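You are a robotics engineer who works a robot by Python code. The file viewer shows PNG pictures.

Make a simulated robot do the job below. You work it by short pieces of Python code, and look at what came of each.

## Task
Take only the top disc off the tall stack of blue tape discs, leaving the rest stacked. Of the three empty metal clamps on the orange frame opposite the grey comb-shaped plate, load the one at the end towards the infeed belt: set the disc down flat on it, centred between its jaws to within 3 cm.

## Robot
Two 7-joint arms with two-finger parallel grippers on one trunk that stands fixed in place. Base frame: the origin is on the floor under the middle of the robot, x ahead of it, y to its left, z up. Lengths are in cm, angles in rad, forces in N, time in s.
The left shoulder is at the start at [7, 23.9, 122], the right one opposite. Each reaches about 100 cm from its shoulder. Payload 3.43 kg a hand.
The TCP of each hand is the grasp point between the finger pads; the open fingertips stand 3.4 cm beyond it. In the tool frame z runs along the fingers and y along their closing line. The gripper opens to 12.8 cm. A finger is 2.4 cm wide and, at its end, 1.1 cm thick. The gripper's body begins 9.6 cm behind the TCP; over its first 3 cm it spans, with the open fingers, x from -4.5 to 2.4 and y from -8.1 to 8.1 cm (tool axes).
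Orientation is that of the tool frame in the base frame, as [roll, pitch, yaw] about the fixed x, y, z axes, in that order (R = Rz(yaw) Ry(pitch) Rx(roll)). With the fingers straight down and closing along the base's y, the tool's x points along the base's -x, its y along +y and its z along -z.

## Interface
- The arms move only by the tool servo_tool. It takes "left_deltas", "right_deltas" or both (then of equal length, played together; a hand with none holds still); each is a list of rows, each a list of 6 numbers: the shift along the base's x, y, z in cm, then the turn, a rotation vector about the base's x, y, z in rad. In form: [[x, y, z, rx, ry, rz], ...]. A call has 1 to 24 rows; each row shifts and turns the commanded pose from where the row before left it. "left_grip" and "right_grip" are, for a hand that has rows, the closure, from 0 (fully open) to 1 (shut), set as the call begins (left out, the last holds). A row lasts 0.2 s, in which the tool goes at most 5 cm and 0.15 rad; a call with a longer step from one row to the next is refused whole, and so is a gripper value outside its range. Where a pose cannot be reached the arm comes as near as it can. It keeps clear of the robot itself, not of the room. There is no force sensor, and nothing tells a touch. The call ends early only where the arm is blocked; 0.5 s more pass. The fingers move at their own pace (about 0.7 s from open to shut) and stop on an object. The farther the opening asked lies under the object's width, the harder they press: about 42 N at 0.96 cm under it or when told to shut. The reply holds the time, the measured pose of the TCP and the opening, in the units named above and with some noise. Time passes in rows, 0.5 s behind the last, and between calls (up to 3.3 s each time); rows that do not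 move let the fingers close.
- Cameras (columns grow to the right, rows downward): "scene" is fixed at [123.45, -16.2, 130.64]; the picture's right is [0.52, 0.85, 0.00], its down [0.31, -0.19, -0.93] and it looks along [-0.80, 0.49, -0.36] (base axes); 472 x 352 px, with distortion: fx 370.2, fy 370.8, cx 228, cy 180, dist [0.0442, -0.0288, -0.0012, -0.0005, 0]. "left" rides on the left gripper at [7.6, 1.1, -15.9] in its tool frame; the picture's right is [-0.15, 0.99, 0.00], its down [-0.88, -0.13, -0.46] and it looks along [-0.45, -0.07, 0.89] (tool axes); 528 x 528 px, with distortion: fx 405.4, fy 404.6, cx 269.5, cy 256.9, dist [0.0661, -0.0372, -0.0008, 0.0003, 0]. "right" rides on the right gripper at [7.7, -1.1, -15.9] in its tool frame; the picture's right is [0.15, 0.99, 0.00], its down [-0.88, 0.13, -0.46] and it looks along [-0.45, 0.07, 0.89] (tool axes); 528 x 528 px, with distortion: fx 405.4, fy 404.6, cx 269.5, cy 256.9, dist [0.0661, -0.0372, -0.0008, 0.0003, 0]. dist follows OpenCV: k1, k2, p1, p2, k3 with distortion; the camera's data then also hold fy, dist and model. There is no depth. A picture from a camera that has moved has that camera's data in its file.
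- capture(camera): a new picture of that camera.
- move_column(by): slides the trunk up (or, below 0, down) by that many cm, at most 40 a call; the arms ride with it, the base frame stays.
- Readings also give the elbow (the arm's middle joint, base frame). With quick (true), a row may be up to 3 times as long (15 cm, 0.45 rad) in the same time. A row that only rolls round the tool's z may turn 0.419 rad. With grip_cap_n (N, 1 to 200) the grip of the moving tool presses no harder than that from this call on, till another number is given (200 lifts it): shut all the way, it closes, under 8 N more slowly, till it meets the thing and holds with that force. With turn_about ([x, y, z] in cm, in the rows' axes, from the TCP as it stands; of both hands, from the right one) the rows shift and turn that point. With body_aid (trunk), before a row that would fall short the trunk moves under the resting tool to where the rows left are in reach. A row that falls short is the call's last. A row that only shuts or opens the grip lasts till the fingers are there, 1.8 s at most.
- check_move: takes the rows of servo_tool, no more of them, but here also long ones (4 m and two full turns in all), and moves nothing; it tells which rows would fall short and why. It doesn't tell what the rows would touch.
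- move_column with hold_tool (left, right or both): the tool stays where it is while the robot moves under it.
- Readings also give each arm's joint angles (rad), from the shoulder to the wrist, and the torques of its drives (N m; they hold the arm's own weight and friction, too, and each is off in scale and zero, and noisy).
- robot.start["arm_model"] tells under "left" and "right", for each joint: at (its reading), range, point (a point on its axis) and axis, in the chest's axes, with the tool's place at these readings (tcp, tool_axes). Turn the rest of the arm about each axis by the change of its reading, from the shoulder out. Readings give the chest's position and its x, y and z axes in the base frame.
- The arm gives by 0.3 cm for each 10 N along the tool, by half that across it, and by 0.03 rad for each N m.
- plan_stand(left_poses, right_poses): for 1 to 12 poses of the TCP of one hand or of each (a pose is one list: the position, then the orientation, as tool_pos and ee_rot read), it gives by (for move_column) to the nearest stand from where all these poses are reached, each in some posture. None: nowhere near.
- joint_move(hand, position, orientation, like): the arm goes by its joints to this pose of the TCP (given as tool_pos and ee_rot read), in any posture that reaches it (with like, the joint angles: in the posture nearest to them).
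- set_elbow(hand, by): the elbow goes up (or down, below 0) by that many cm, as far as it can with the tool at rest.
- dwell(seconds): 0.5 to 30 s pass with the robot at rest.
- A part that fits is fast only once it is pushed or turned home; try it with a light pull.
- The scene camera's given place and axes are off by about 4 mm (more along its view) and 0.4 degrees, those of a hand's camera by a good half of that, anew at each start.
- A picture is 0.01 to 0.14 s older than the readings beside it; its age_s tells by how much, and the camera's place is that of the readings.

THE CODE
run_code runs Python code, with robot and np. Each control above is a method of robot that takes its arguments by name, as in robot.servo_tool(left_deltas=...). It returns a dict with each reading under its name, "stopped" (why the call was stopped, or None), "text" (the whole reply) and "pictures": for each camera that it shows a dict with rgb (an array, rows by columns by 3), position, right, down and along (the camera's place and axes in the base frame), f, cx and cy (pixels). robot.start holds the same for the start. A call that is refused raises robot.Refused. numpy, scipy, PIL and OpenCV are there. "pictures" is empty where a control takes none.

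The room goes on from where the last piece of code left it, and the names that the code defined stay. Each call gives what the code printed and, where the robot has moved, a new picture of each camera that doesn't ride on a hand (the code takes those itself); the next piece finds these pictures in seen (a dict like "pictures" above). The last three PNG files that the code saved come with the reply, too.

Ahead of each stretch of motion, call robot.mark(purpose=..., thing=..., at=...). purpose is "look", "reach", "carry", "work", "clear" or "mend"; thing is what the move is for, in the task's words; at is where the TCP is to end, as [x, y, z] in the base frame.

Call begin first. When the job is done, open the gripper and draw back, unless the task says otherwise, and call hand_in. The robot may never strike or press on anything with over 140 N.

Request:
begin()

```text
The code runs in /workdir/runs/start0.
time: 0.0
left_tool_pos: [39.93, 44.41, 122.96]
left_ee_rot: [-3.139, 0.001, 3.141]
left_opening: 12.79
left_joint angles: [0.0, 2.087, 0.344, 2.063, 2.18, -1.595, 0.593]
left_joint torques: [7.66, 17.75, 8.74, -4.15, -0.05, -0.07, -0.03]
left_elbow: [10.05, 60.74, 143.81]
right_tool_pos: [61.61, 6.37, 126.53]
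right_ee_rot: [-3.141, -0.004, 3.138]
right_opening: 12.8
right_joint angles: [1.909, 0.023, -1.295, 1.145, -1.361, 1.957, -1.929]
right_joint torques: [27.17, 2.36, 6.78, -3.15, -0.06, 0.11, 0.09]
right_elbow: [47.18, -21.62, 136.95]
trunk travel left (down, up): [-70.0, 24.0]
chest position: [0.39, 0.17, 121.92]
chest axes: [[1.0, -0.0002, -0.0034], [0.0002, 1.0, -0.002], [0.0034, 0.002, 1.0]]
at 0 s; pictures: scene
```

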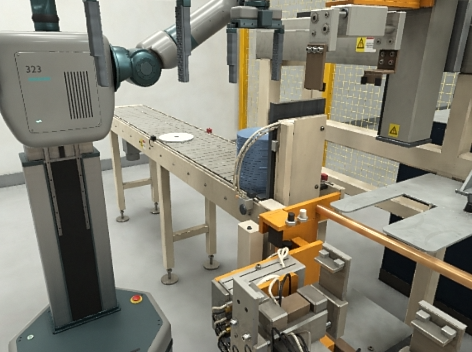

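```python
from PIL import Image
import cv2, json
print({k:v for k,v in robot.start.items() if k not in('pictures','text')})
def save(p,name,scale=2):
    im=Image.fromarray(p['rgb']); im=im.resize((im.width*scale,im.height*scale),Image.LANCZOS); im.save(name)
P={}
for c in ['scene','left','right']:
    r=robot.capture(camera=c); p=r['pictures'][c]; P[c+'0']=p
    print(c,{k:v for k,v in p.items() if k!='rgb'})
    save(p,c+'0.png',3 if c=='scene' else 2)
```

```text
{'stopped': None, 'time': 0.0, 'left_tool_pos': [39.93, 44.41, 122.96], 'left_ee_rot': [-3.139, 0.001, 3.141], 'left_opening': 12.79, 'left_joint angles': [0.0, 2.087, 0.344, 2.063, 2.18, -1.595, 0.593], 'left_joint torques': [7.66, 17.75, 8.74, -4.15, -0.05, -0.07, -0.03], 'left_elbow': [10.05, 60.74, 143.81], 'right_tool_pos': [61.61, 6.37, 126.53], 'right_ee_rot': [-3.141, -0.004, 3.138], 'right_opening': 12.8, 'right_joint angles': [1.909, 0.023, -1.295, 1.145, -1.361, 1.957, -1.929], 'right_joint torques': [27.17, 2.36, 6.78, -3.15, -0.06, 0.11, 0.09], 'right_elbow': [47.18, -21.62, 136.95], 'trunk travel left (down, up)': [-70.0, 24.0], 'chest position': [0.39, 0.17, 121.92], 'chest axes': [[1.0, -0.0002, -0.0034], [0.0002, 1.0, -0.002], [0.0034, 0.002, 1.0]], 'arm_model': {'left': {'at': [0.00087, 2.08759, 0.34453, 2.06263, 2.18061, -1.59541, 0.59271], 'range': [[-1.15192, 2.96706], [-0.40143, 2.56563], [-2.56563, 2.56563], [0.03491, 2.51327], [-2.86234, 2.86234], [-2.00713, 2.00713], [-3.00197, 3.00197]], 'point': [[6.58, 16.08, 0.09], [6.58, 23.7, 0.11], [6.56, 34.86, 6.48], [9.56, 60.35, 22.32], [19.94, 56.59, 24.5], [38.92, 43.82, 25.15], [38.96, 43.84, 19.65]], 'axis': [[0.0, -1.0, -0.002], [1.0, 0.0, 0.0043], [0.0021, -0.8684, -0.4958], [0.3413, 0.4667, -0.8159], [-0.8295, 0.5578, -0.028], [-0.5578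, -0.8299, -0.0061], [-0.0062, -0.0031, 1.0]], 'slides': [False, False, False, False, False, False, False], 'tcp': [39.07, 43.89, 1.55], 'tool_axes': [[-1.0, -0.001, -0.0062], [-0.001, 1.0, 0.0031], [0.0062, 0.0031, -1.0]]}, 'right': {'at': [1.91026, 0.02199, -1.29573, 1.14459, -1.36101, 1.95582, -1.92911], 'range': [[-1.15192, 2.96706], [-0.40143, 2.56563], [-2.56563, 2.56563], [0.03491, 2.51327], [-2.86234, 2.86234], [-2.00713, 2.00713], [-3.00197, 3.00197]], 'point': [[6.58, -16.58, 0.03], [6.58, -24.19, 0.01], [18.68, -24.48, 4.33], [46.69, -22.02, 15.27], [53.08, -14.06, 20.0], [60.5, 5.77, 28.7], [60.53, 5.79, 23.2]], 'axis': [[0.0, -1.0, -0.002], [0.3361, 0.0019, -0.9418], [0.9416, -0.0227, 0.336], [-0.3291, -0.2734, 0.9038], [0.3243, 0.8662, 0.3801], [-0.9359, 0.3522, -0.004], [0.0054, 0.0032, -1.0]], 'slides': [False, False, False, False, False, False, False], 'tcp': [60.63, 5.84, 5.1], 'tool_axes': [[-1.0, 0.0015, -0.0054], [0.0015, 1.0, 0.0032], [0.0054, 0.0032, -1.0]]}}}
scene {'position': array([123.45, -16.2 , 130.64]), 'right': array([0.523 , 0.8523, 0.    ]), 'down': array([ 0.3072, -0.1885, -0.9328]), 'along': array([-0.795 ,  0.4879, -0.3604]), 'f': 370.2, 'cx': 228.0, 'cy': 180.0, 'fy': 370.8, 'dist': array([ 0.0442, -0.0288, -0.0012, -0.0005,  0.    ]), 'model': 'radial', 'age_s': 0.089}
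left {'position': array([ 32.27,  45.5 , 139.01]), 'right': array([ 1.454e-01,  9.893e-01, -4.000e-04]), 'down': array([ 0.8805, -0.1292,  0.4561]), 'along': array([ 0.4512, -0.0667, -0.8899]), 'f': 405.4, 'cx': 269.5, 'cy': 256.9, 'fy': 404.6, 'dist': array([ 0.0661, -0.0372, -0.0008,  0.0003,  0.    ]), 'model': 'radial', 'age_s': 0.118}
right {'position': array([ 53.74,   5.34, 142.48]), 'right': array([-1.458e-01,  9.893e-01, -8.000e-04]), 'down': array([0.8813, 0.1302, 0.4543]), 'along': array([ 0.4496,  0.0656, -0.8908]), 'f': 405.4, 'cx': 269.5, 'cy': 256.9, 'fy': 404.6, 'dist': array([ 0.0661, -0.0372, -0.0008,  0.0003,  0.    ]), 'model': 'radial', 'age_s': 0.106}
at 0 s; pictures: scene0.png, left0.png, right0.png
```

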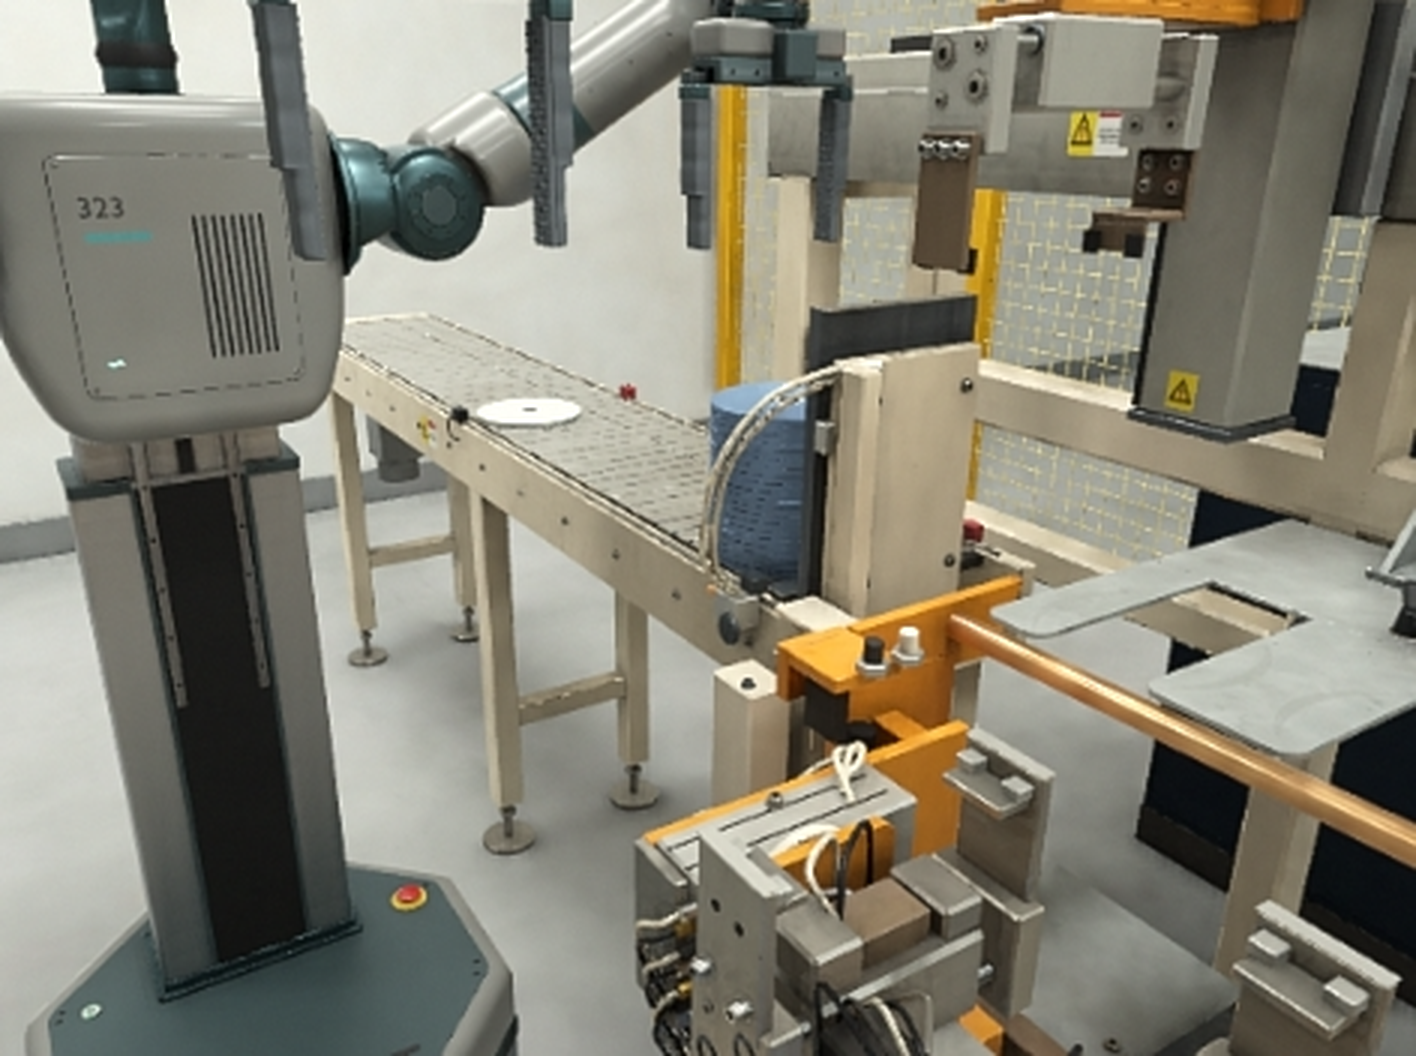

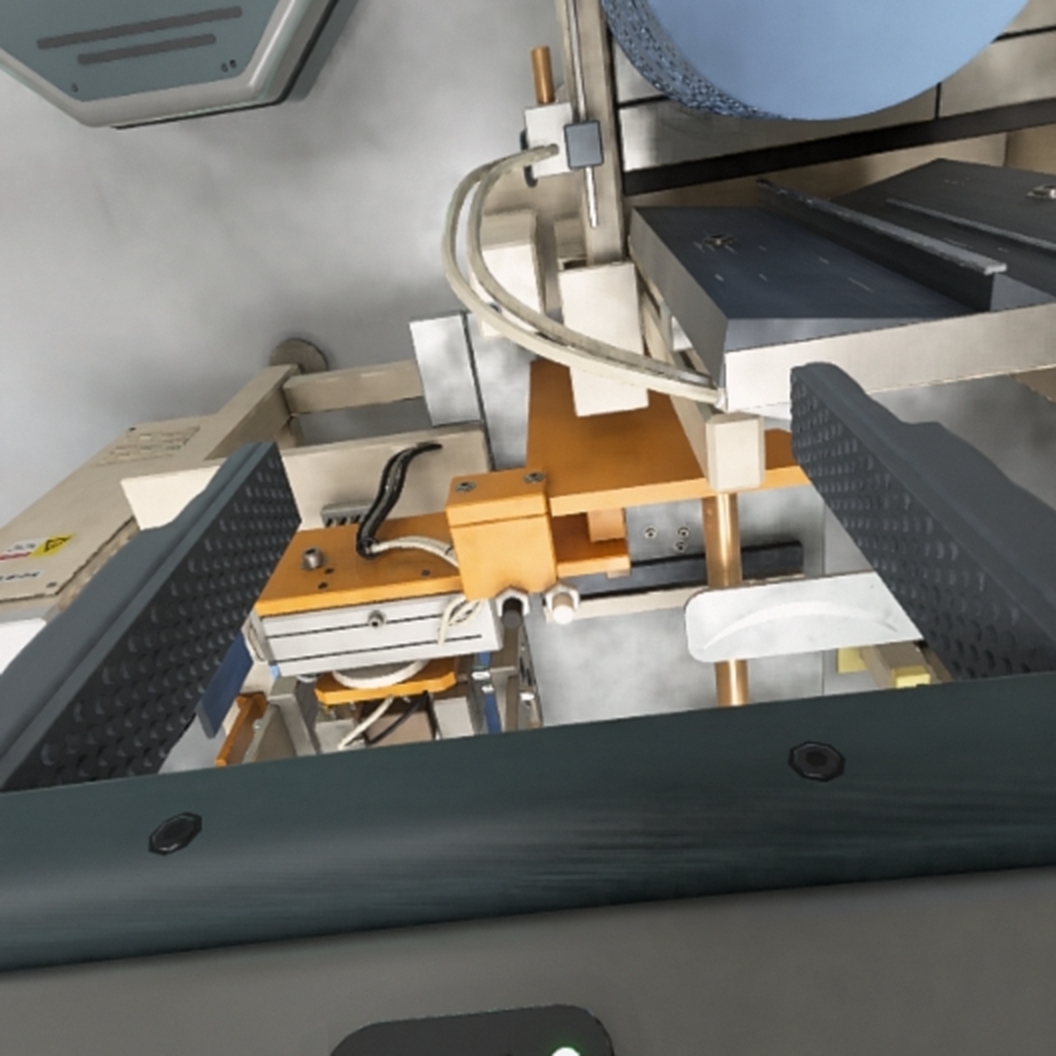

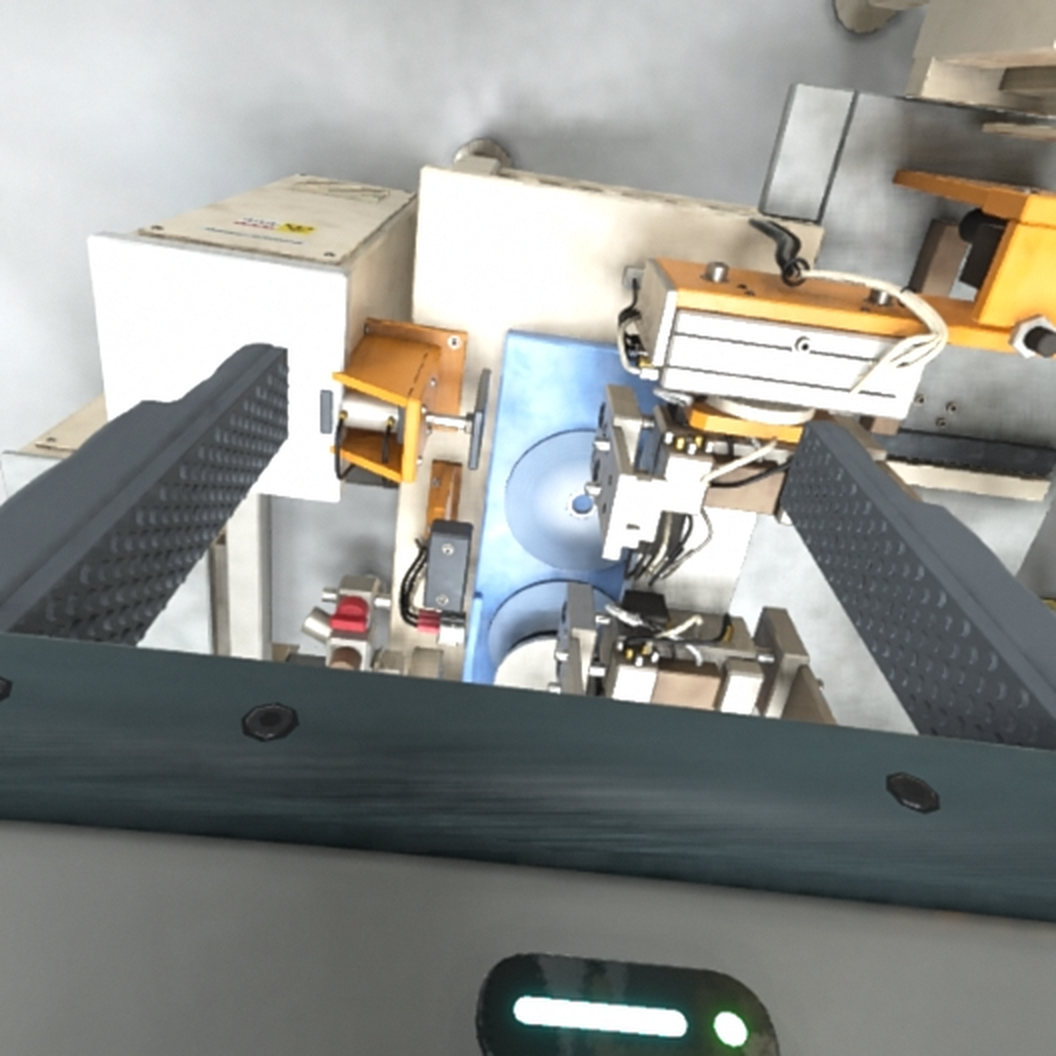

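```python
from scipy.spatial.transform import Rotation as Rot
from PIL import ImageDraw
def K(p): return np.array([[p['f'],0,p['cx']],[0,p['fy'],p['cy']],[0,0,1.]])
def Rm(p):
    R=np.array([p['right'],p['down'],p['along']],float)
    u,s,vt=np.linalg.svd(R); return u@vt
def ray(p,uv):
    n=cv2.undistortPoints(np.array([[uv]],float),K(p),np.array(p['dist']))[0,0]
    d=Rm(p).T@np.array([n[0],n[1],1]); return d/np.linalg.norm(d)
def proj(p,X):
    X=np.atleast_2d(np.array(X,float)); Xc=(X-p['position'])@Rm(p).T
    return cv2.projectPoints(Xc,np.zeros(3),np.zeros(3),K(p),np.array(p['dist']))[0][:,0]
def onz(p,uv,z):
    d=ray(p,uv); return p['position']+d*(z-p['position'][2])/d[2]
def tri(*obs):
    A=np.zeros((3,3));b=np.zeros(3)
    for p,uv in obs:
        d=ray(p,uv);M=np.eye(3)-np.outer(d,d);A+=M;b+=M@p['position']
    X=np.linalg.solve(A,b)
    return X.round(2),[ (proj(p,X)[0]-uv).round(1).tolist() for p,uv in obs]
def cap(c,n=6):
    ps=[robot.capture(camera=c)['pictures'][c] for i in range(n)]
    p=dict(ps[-1]); p['rgb']=np.mean([q['rgb'] for q in ps],0).round().astype(np.uint8)
    for k in ['position','right','down','along']: p[k]=np.mean([q[k] for q in ps],0)
    return p
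def crop(p,box,name,s=6,grid=10,pts=None,gamma=1):
    x0,y0,x1,y1=box
    a=(255*(p['rgb']/255.)**gamma).astype(np.uint8)
    im=Image.fromarray(a).crop(box).resize(((x1-x0)*s,(y1-y0)*s),Image.BICUBIC)
    d=ImageDraw.Draw(im)
    for x in range((x0//grid+1)*grid,x1,grid):
        X=(x-x0+.5)*s; d.line([X,0,X,8],fill=(255,0,0)); d.text((X-8,9),str(x),fill=(255,0,0))
    for y in range((y0//grid+1)*grid,y1,grid):
        Y=(y-y0+.5)*s; d.line([0,Y,8,Y],fill=(255,0,0)); d.text((10,Y-5),str(y),fill=(255,0,0))
    if pts is not None:
        for u,v in pts:
            X=(u-x0+.5)*s;Y=(v-y0+.5)*s; d.ellipse([X-1.5,Y-1.5,X+1.5,Y+1.5],fill=(255,0,255))
    im.save(name)
S0=cap('scene');L0=cap('left');R0=cap('right')
crop(S0,(200,80,350,230),'a.png',7)
crop(S0,(200,200,472,352),'b.png',5)
crop(R0,(230,100,528,380),'c.png',4,20)
```

```text
at 0 s; pictures: a.png, b.png, c.png
```

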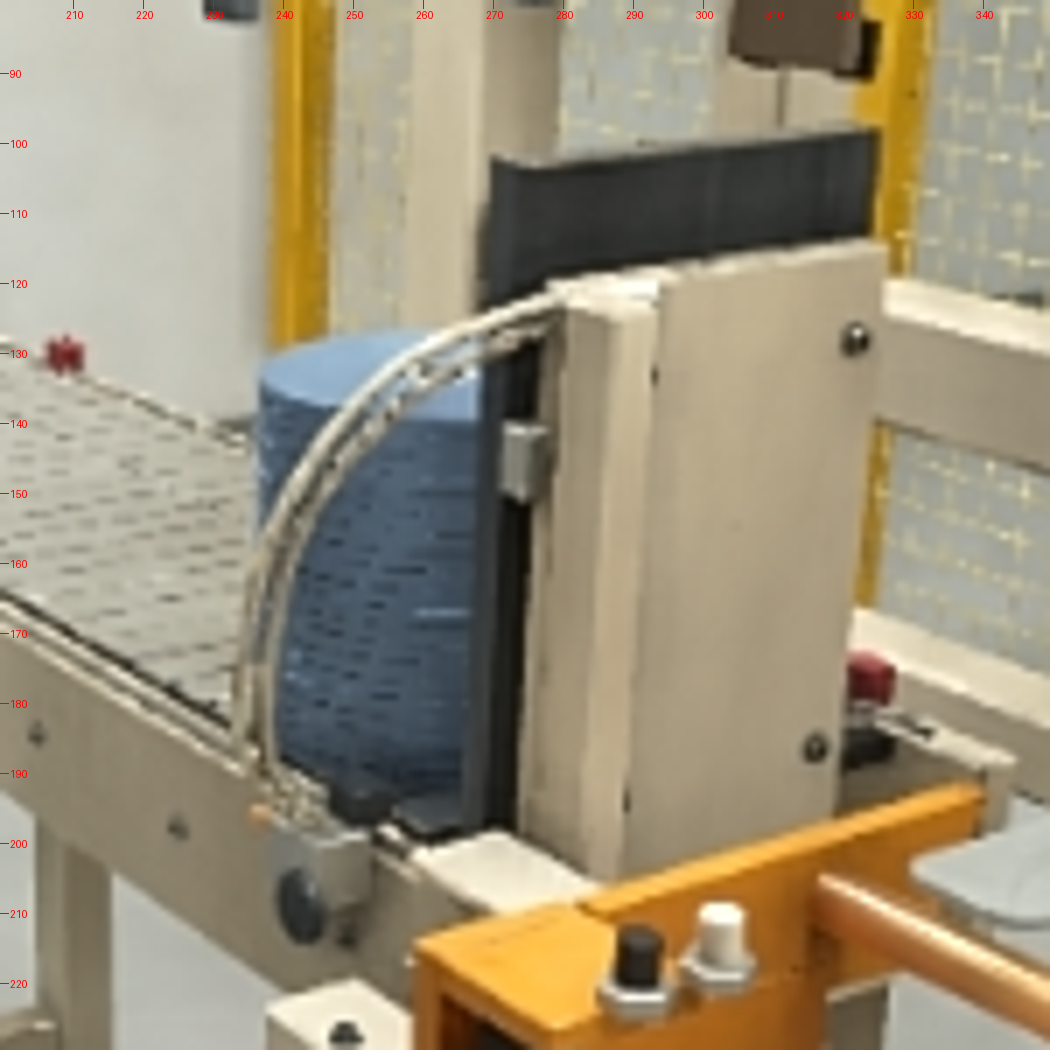

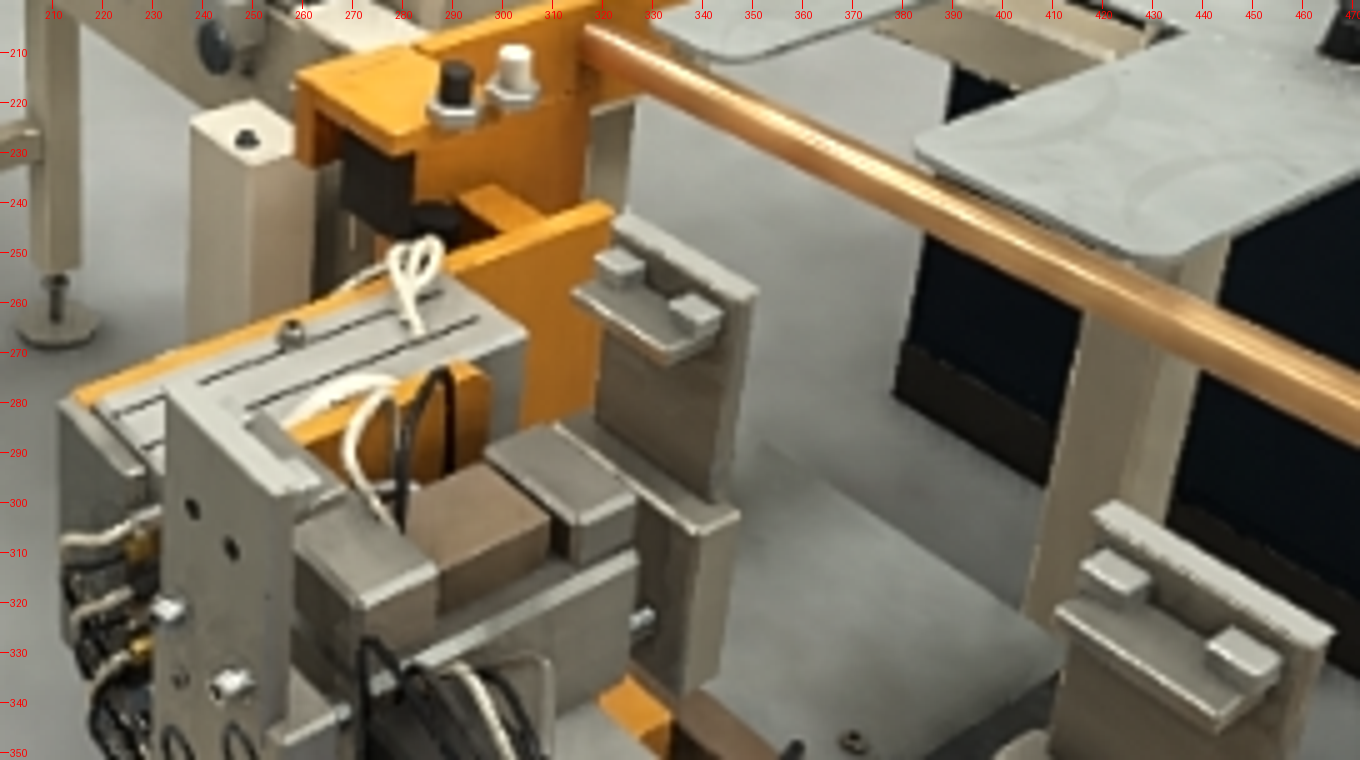

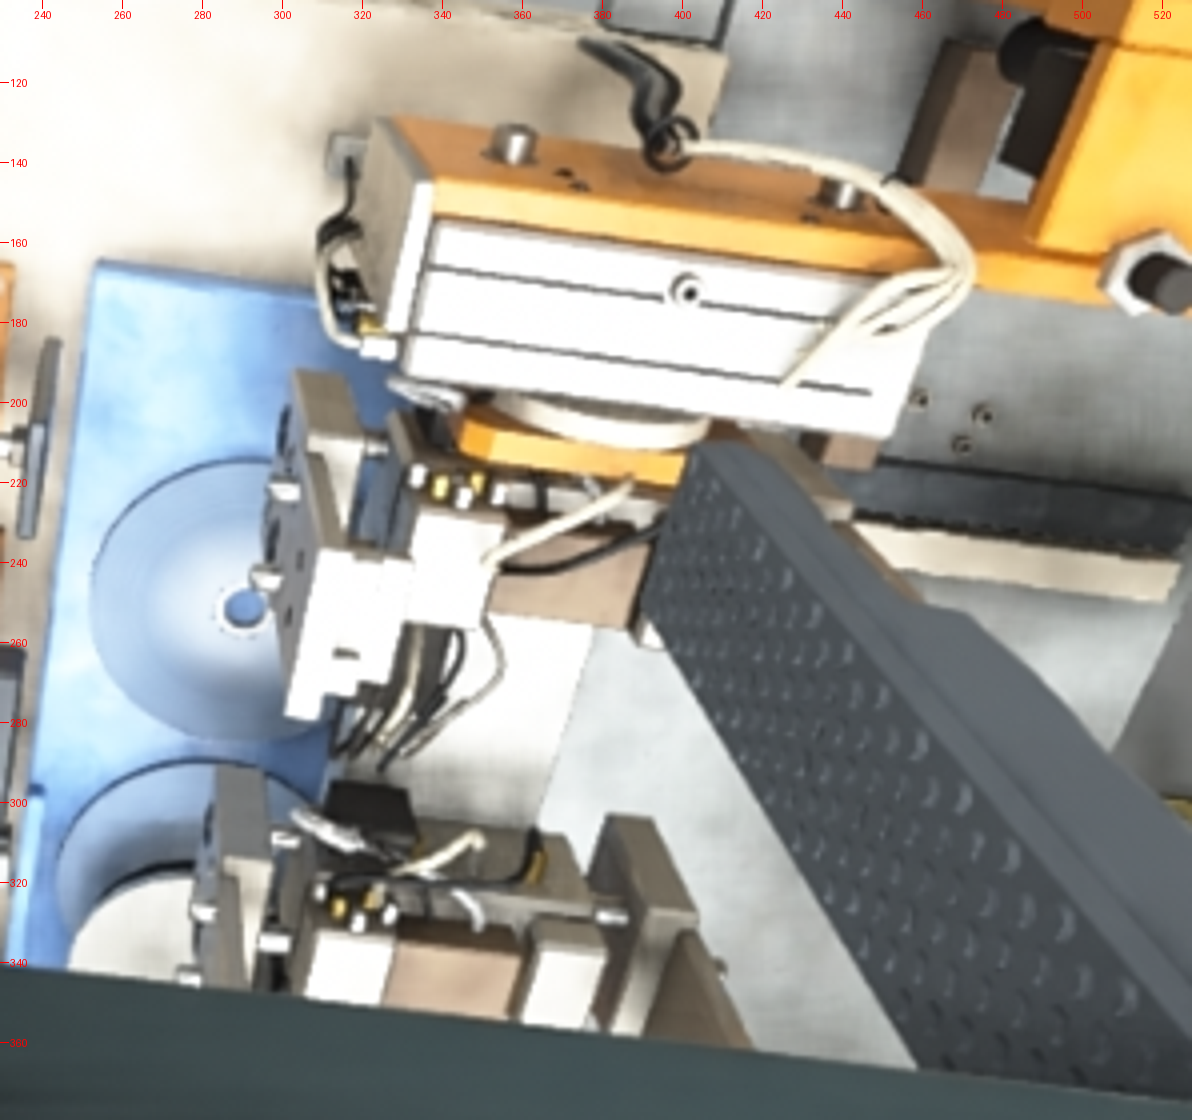

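```python
print('white btn',tri((S0,(302.5,209.5)),(L0,(281.3,304))))
print('black btn',tri((S0,(290.7,212.7)),(L0,(255.5,306.5)),(R0,(523,171.5))))
print('screw',tri((S0,(258,265)),(L0,(188,309.5)),(R0,(401.5,172.5))))
crop(L0,(250,0,528,230),'a.png',4,20)
crop(L0,(80,230,340,390),'b.png',5,20)
crop(S0,(260,0,472,130),'c.png',6,10)
```

```text
white btn (array([63.62, 42.21, 91.56]), [[1.5, -0.4], [-2.3, -1.5]])
black btn (array([63.26, 38.66, 91.55]), [[1.1, -0.8], [-2.0, -3.0], [-0.9, 2.3]])
screw (array([67.34, 26.55, 83.59]), [[1.9, -1.2], [-1.9, -3.4], [-2.0, 2.6]])
at 0 s; pictures: a.png, b.png, c.png
```

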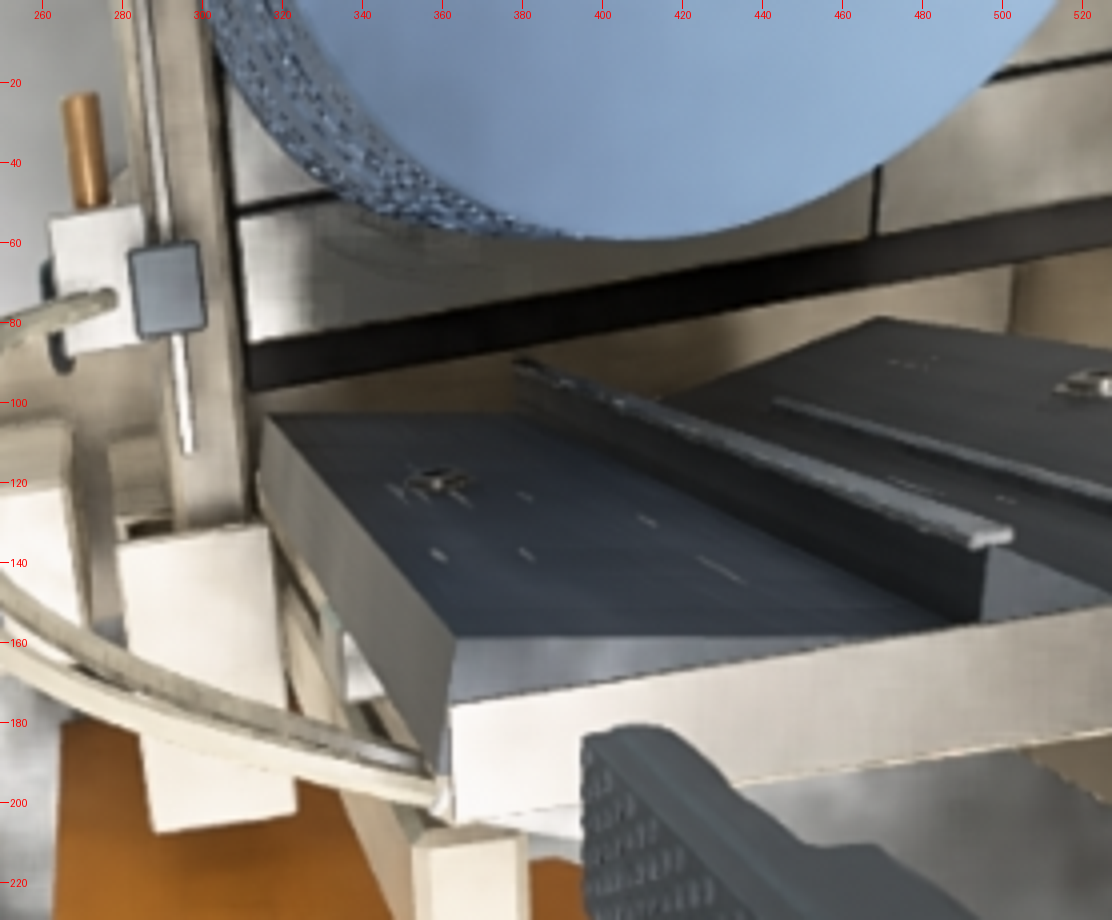

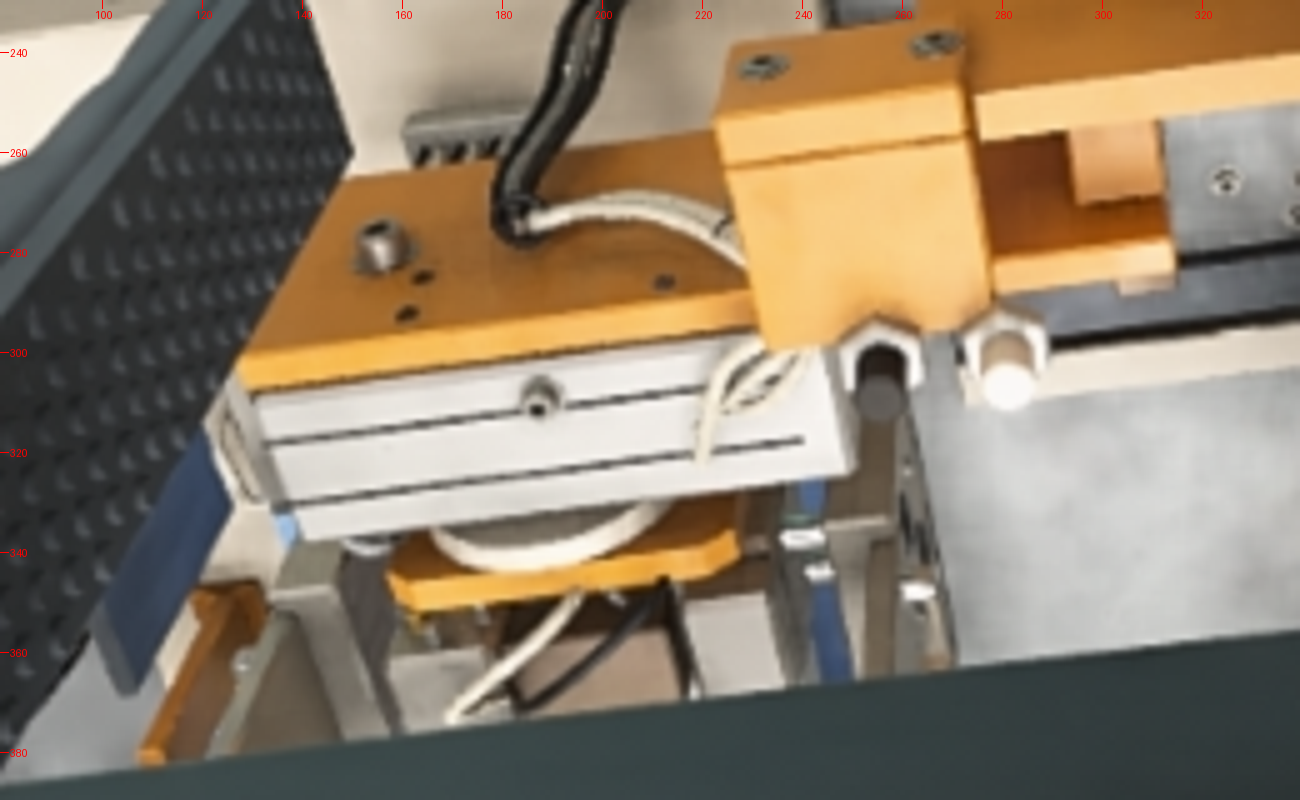

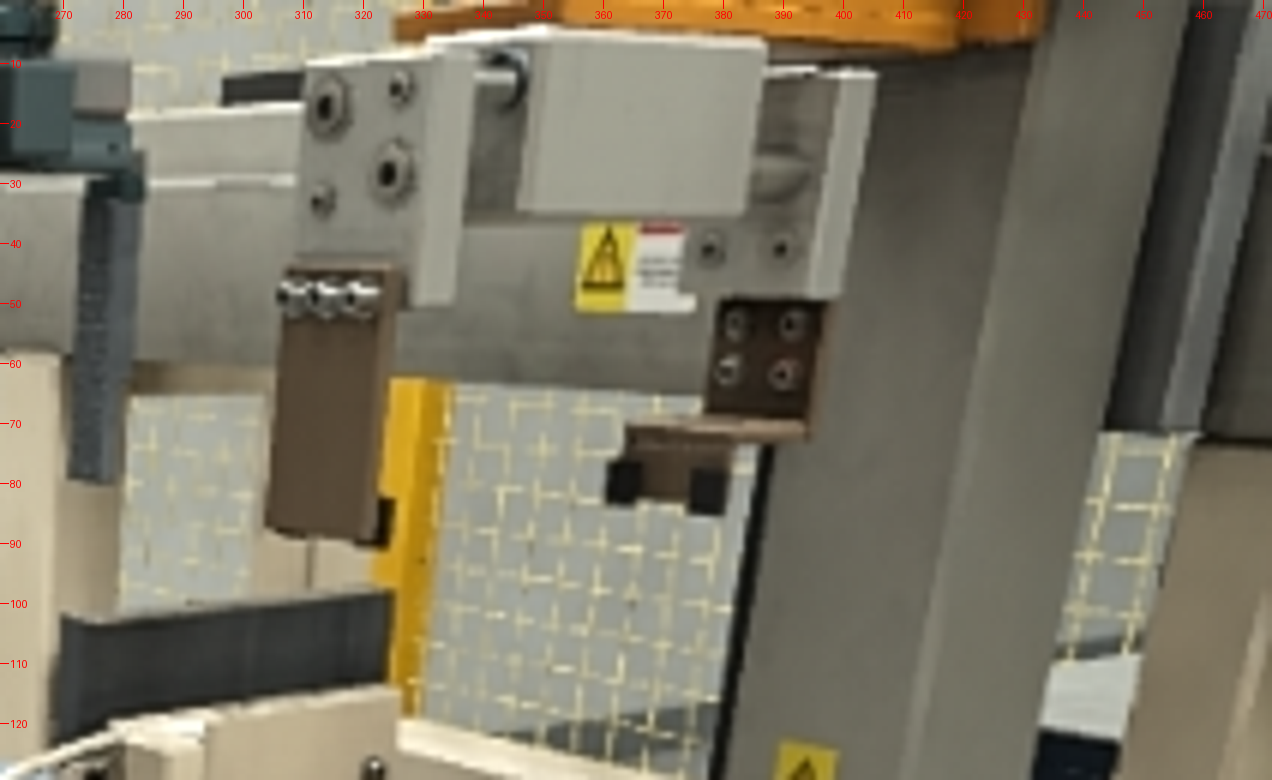

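```python
from scipy.optimize import least_squares
def fitcirc(obs,x0,fix=None):
    def res(v):
        out=[]
        for p,pts in obs:
            for uv in pts:
                X=onz(p,uv,v[2]); 
                # pixel distance
                t=np.linspace(0,2*np.pi,1500);C=np.c_[v[0]+v[3]*np.cos(t),v[1]+v[3]*np.sin(t),np.full_like(t,v[2])]
                q=proj(p,C); d=np.linalg.norm(q-uv,axis=1); i=d.argmin()
                tg=q[(i+1)%1499]-q[(i-1)%1499]; tg/=np.linalg.norm(tg)
                out.append(np.cross(np.r_[tg,0],np.r_[uv-q[i],0])[2])
        return out
    r=least_squares(res,x0,diff_step=1e-4); return r.x.round(2),np.round(r.fun,1)
Lp=np.array([(322.5,0),(332,17),(349.5,36),(374.5,51.5),(409.5,59),(449.5,51.5),(474.5,37.5),(499.5,16),(513.5,0)])
Sp=np.array([(236.5,133.5),(256.6,126.8),(268,139.5),(246.6,137.5),(243.8,128.9)])
print(fitcirc([(L0,Lp),(S0,Sp)],[25,57,103,9]))
print('guide top corner',tri((S0,(269.7,101.7)),(L0,(363,158.5))))
print('guide top corner2',tri((S0,(275,103)),(L0,(363,204))))
print('post',tri((S0,(287,124)),(L0,(356.5,244))))
for z in (103,105,110,112):
  print(z,[onz(L0,uv,z).round(1) for uv in [(363,158.5),(363,204),(528,150),(528,182),(492,136),(502,132)]])
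```

```text
(array([ 26.  ,  58.32, 100.46,   9.06]), array([-0.3,  0. , -0.4, -0.5,  0.5,  1.2,  0.5, -0.5, -0.8,  2. ,  0.1,
       -0.3, -0.1, -0. ]))
guide top corner (array([ 38.97,  50.04, 113.41]), [[1.4, -0.4], [-5.7, -3.3]])
guide top corner2 (array([ 41.84,  49.81, 113.53]), [[1.8, -0.7], [-7.0, -4.2]])
post (array([ 47.14,  50.07, 108.63]), [[1.9, -0.7], [-5.6, -3.6]])
103 [array([ 42.1,  52.4, 103. ]), array([ 46.3,  52.2, 103. ]), array([ 43.5,  66.3, 103. ]), array([ 46.4,  66.7, 103. ]), array([ 41.8,  63.2, 103. ]), array([ 41.6,  64. , 103. ])]
105 [array([ 41.5,  52. , 105. ]), array([ 45.5,  51.8, 105. ]), array([ 42.9,  65.2, 105. ]), array([ 45.7,  65.6, 105. ]), array([ 41.3,  62.2, 105. ]), array([ 41.1,  63. , 105. ])]
110 [array([ 40.2,  51. , 110. ]), array([ 43.6,  50.9, 110. ]), array([ 41.3,  62.3, 110. ]), array([ 43.7,  62.6, 110. ]), array([ 40. ,  59.8, 110. ]), array([ 39.8,  60.4, 110. ])]
112 [array([ 39.6,  50.7, 112. ]), array([ 42.8,  50.5, 112. ]), array([ 40.7,  61.1, 112. ]), array([ 42.9,  61.4, 112. ]), array([ 39.4,  58.8, 112. ]), array([ 39.3,  59.4, 112. ])]
at 0 s; pictures: none, as the robot has not moved
```

```python
crop(S0,(205,230,365,352),'a.png',8,10)
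crop(R0,(270,180,430,350),'b.png',7,10,gamma=2.2)
def toolR(e): return Rot.from_euler('xyz',e).as_matrix()
pts=[]
for h in('left','right'):
    T=np.array(robot.start[h+'_tool_pos']);Rr=toolR(robot.start[h+'_ee_rot'])
    for sy in(-1,1):
        for sx in(-1.2,1.2):
            for y in(6.4,7.5):
                pts.append(T+Rr@[sx,sy*y,3.4])
crop(S0,(80,40,300,110),'c.png',7,10,pts=proj(S0,pts))
```

```text
at 0 s; pictures: a.png, b.png, c.png
```

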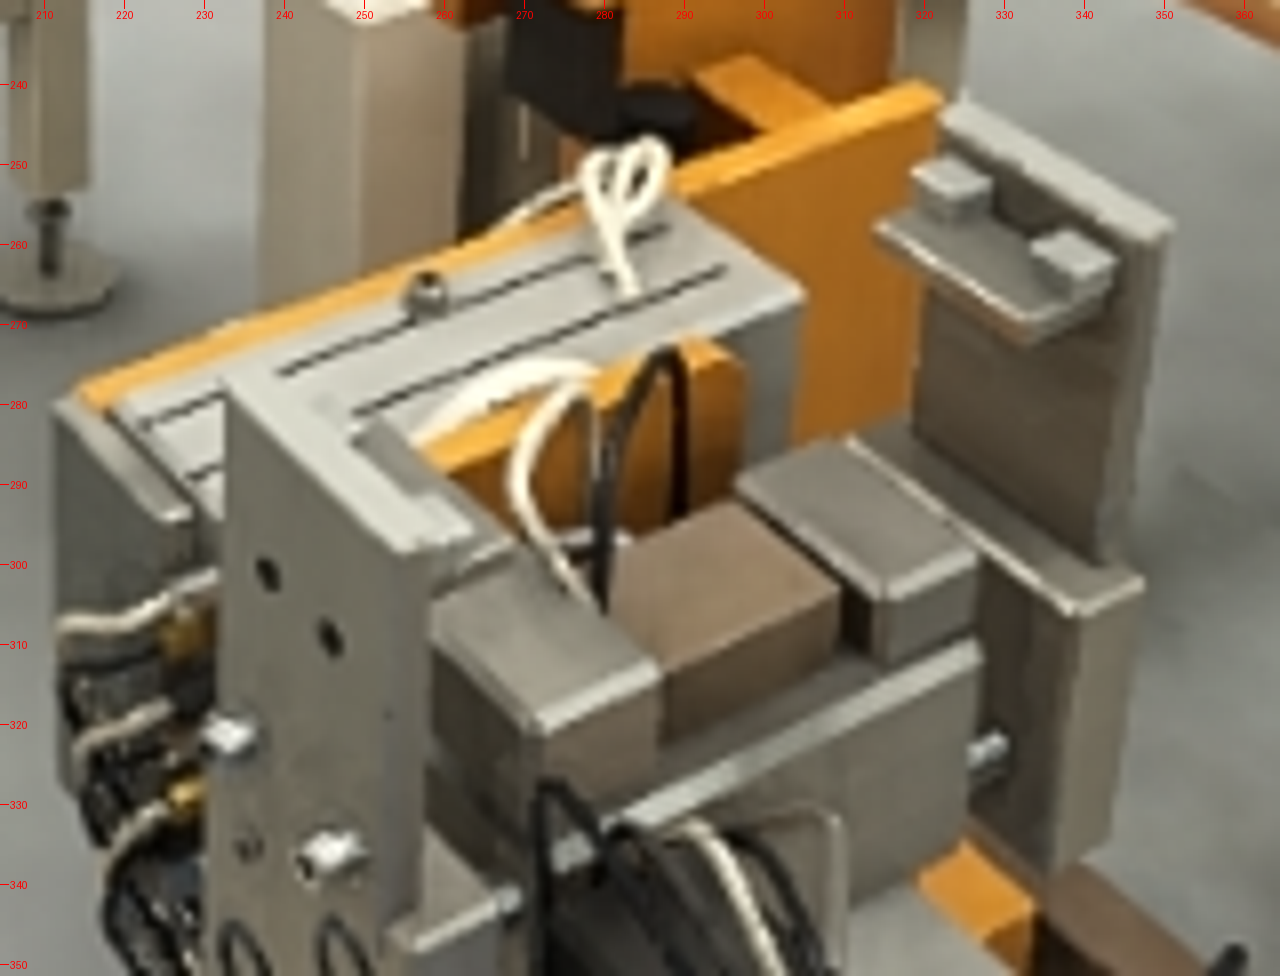

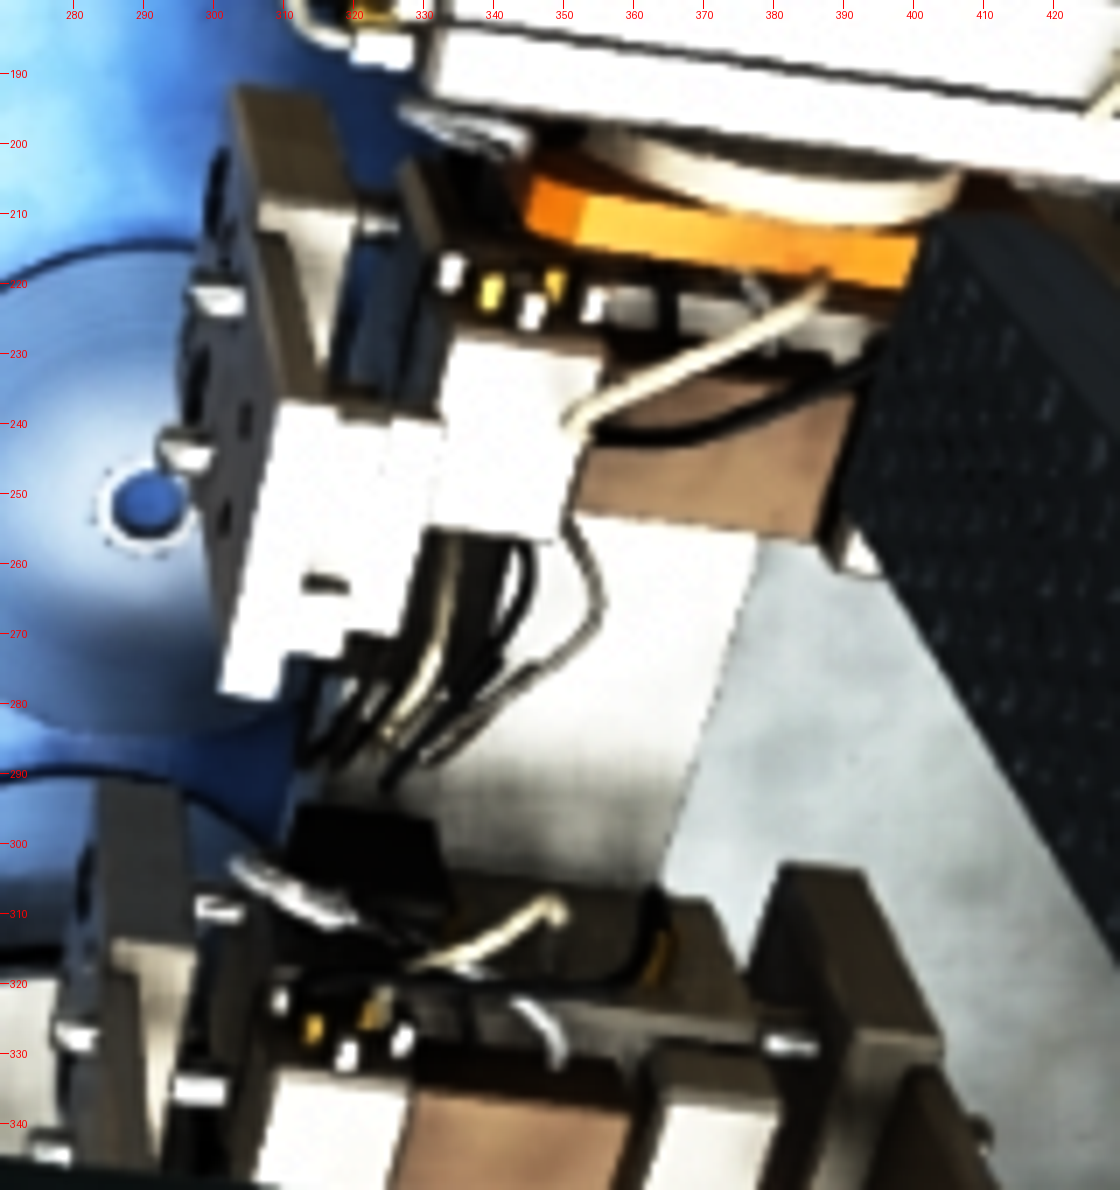

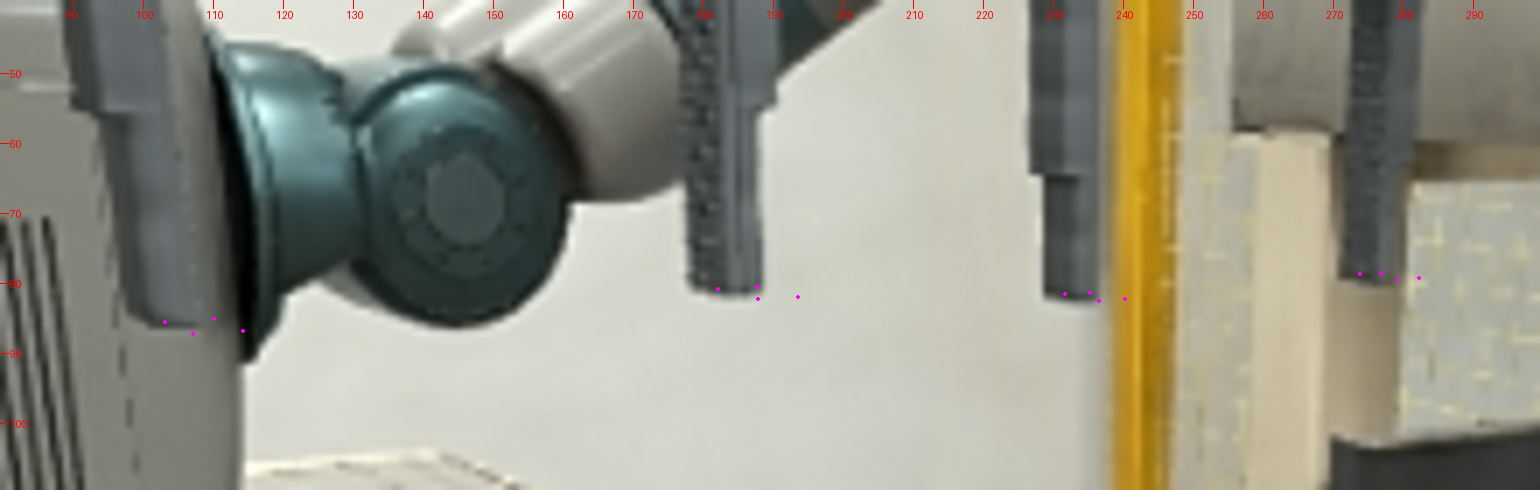

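```python
def adj(p,v):
    q=dict(p); R=Rm(p)@Rot.from_rotvec(v[3:6]).as_matrix().T
    q['position']=p['position']+v[:3]; q['right'],q['down'],q['along']=R; return q
cams={'S':S0,'L':L0,'R':R0}
feat={'white':{'S':(302.5,209.5),'L':(280.8,306.7)},
'black':{'S':(290.7,212.7),'L':(255.3,308.8)},
'screw':{'S':(257.8,264.5),'L':(187.2,309.5),'R':(401.3,172.5)},
'g1':{'S':(269.7,101.7),'L':(363,158.5)},
'j1':{'S':(232,276.3),'R':(309,236.7)},
'j2':{'S':(254,298.5),'R':(300.7,278)},
'br':{'S':(309,303.3),'R':(385,257)},
'act1':{'S':(305,266),'L':(250,324),'R':(451.5,208.5)},
'sl1':{'S':(295.3,262.7),'L':(240,317.3),'R':(447,197.5)},
'or':{'S':(213.5,277.5),'L':(126.8,300.5),'R':(336.5,144.5)},
}
tips=[]
for h,uvs in(('right',[(103.3,85.8),(182.7,81.4)]),('left',[(232.8,82.2),(275.2,79.8)])):
    T=np.array(robot.start[h+'_tool_pos']);Rr=toolR(robot.start[h+'_ee_rot'])
    for sy,uv in zip((-1,1),uvs): tips.append((T+Rr@[0,sy*6.95,3.4],uv))
names=list(feat)
X0=np.array([tri(*[(cams[c],uv) for c,uv in feat[n].items()])[0] for n in names])
def res(v):
    cs={c:adj(cams[c],v[6*i:6*i+6]) for i,c in enumerate('SLR')}
    X=v[18:].reshape(-1,3);o=[]
    for n,x in zip(names,X):
        for c,uv in feat[n].items(): o+=list((proj(cs[c],x)[0]-uv)/0.6)
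    for x,uv in tips:o+=list((proj(cs['S'],x)[0]-uv)/0.7)
    o+=list(v[0:3]/0.4)+list(v[3:6]/0.006)
    for i in(6,12):o+=list(v[i:i+3]/0.22)+list(v[i+3:i+6]/0.005)
    return np.array(o)
r=least_squares(res,np.r_[np.zeros(18),X0.ravel()])
print(r.x[:18].reshape(3,6).round(4));print(r.fun.round(1))
for n,x in zip(names,r.x[18:].reshape(-1,3)):print(n,x.round(2))
vS=r.x[:6];S1=adj(S0,vS);L1=adj(L0,r.x[6:12]);R1=adj(R0,r.x[12:18])
print(fitcirc([(L1,Lp),(S1,Sp)],[25,57,103,9]))
zt=r.x[18:].reshape(-1,3)[4:6,2].mean()
print('far jaw top',[onz(S1,uv,zt).round(1) for uv in[(324,241.5),(350.7,257.3),(347,259.5),(322,244)]])
for dz in (1.5,2,2.5):
  print(dz,'far ledge',[onz(S1,uv,zt-dz).round(1) for uv in[(313.7,257.6),(333,270)]],'near ledge',[onz(R1,uv,zt-dz).round(1) for uv in[(332.5,239.5),(325.5,270.5)]])
```

```text
[[ 6.560e-02  6.208e-01 -1.085e-01  3.800e-03 -3.000e-04 -2.000e-03]
 [-8.770e-02  9.760e-02  2.020e-02 -8.000e-04  4.400e-03  2.100e-03]
 [ 2.372e-01  1.181e-01 -1.210e-02  2.000e-03 -6.400e-03 -6.400e-03]]
[-0.1  0.   0.1  0.  -0.1  0.   0.1  0.   0.1  0.1  0.3  0.6 -0.2 -0.6
 -0.2  0.1  0.   0.  -0.5  0.2  0.4  0.2 -0.1  0.   0.1  0.1  0.6 -0.3
 -0.5 -0.4 -0.1 -0.7  0.2 -0.8 -0.5  0.7 -0.4 -0.2  0.2 -0.3 -0.1  0.4
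  0.2  0.7 -0.8  0.2  0.8 -0.1  0.1  0.1  1.   0.1 -0.   0.1 -0.1 -0.4
  0.2  1.6 -0.3  0.6 -0.  -0.3 -0.4  0.4  0.1 -0.2  0.9  0.4  1.1  0.5
 -0.1  0.4 -1.3 -1.3]
white [63.87 42.52 91.71]
black [63.72 38.94 91.69]
screw [67.63 26.81 83.73]
g1 [ 39.02  50.48 113.42]
j1 [76.61 14.27 90.77]
j2 [83.43 14.28 90.65]
br [82.01 28.66 82.65]
act1 [72.41 36.36 82.88]
sl1 [70.68 34.96 83.16]
or [65.22 16.93 82.44]
(array([ 25.94,  58.28, 100.7 ,   8.85]), array([ 0.4,  0.4, -0.4, -0.8, -0.1,  0.9,  0.3, -0.2, -0.3, -0.1,  0.1,
       -0. , -0.4, -0.6]))
far jaw top [array([76.3, 37.3, 90.7]), array([83.3, 37.4, 90.7]), array([83.4, 36.2, 90.7]), array([76.8, 36.2, 90.7])]
1.5 far ledge [array([78. , 32.9, 89.2]), array([83. , 33. , 89.2])] near ledge [array([77.2, 17.9, 89.2]), array([82.4, 18. , 89.2])]
2 far ledge [array([77.5, 33.5, 88.7]), array([82.6, 33.6, 88.7])] near ledge [array([77.5, 18.1, 88.7]), array([82.7, 18.1, 88.7])]
2.5 far ledge [array([76.9, 34.1, 88.2]), array([82.1, 34.2, 88.2])] near ledge [array([77.7, 18.2, 88.2]), array([83. , 18.2, 88.2])]
at 0 s; pictures: none, as the robot has not moved
```

```python
def eul(R): return Rot.from_matrix(R).as_euler('xyz').tolist()
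def sideR(yaw,pitch=0):
    # fingers point along heading yaw, pitched down by pitch; tool y down, camera on the right side
    z=np.array([np.cos(yaw)*np.cos(pitch),np.sin(yaw)*np.cos(pitch),-np.sin(pitch)])
    x=np.array([np.sin(yaw),-np.cos(yaw),0]); return np.c_[x,np.cross(z,x),z]
Rdown=np.diag([-1.,1,-1])
print(robot.plan_stand(left_poses=[[23,66,116]+eul(Rdown),[26,69.5,103.6]+eul(Rdown),[26,64,103.6]+eul(Rdown)],
  right_poses=[[26,35,100.3]+eul(sideR(np.pi/2)),[26,45,100.3]+eul(sideR(np.pi/2)),[71,25.8,95]+eul(sideR(0)),[71,25.8,89.2]+eul(sideR(0))]))
print(robot.check_move(left_deltas=[[-17,21.6,-7,0,0,0],[3,3.5,-12.4,0,0,0],[0,-6,0,0,0,0]]))
```

```text
{'stopped': None, 'text': 'by: -20.0', 'by': -20.0, 'pictures': {}}
{'stopped': None, 'text': 'every row is in reach', 'every row is in reach': '', 'pictures': {}}
at 0 s; pictures: scene
```

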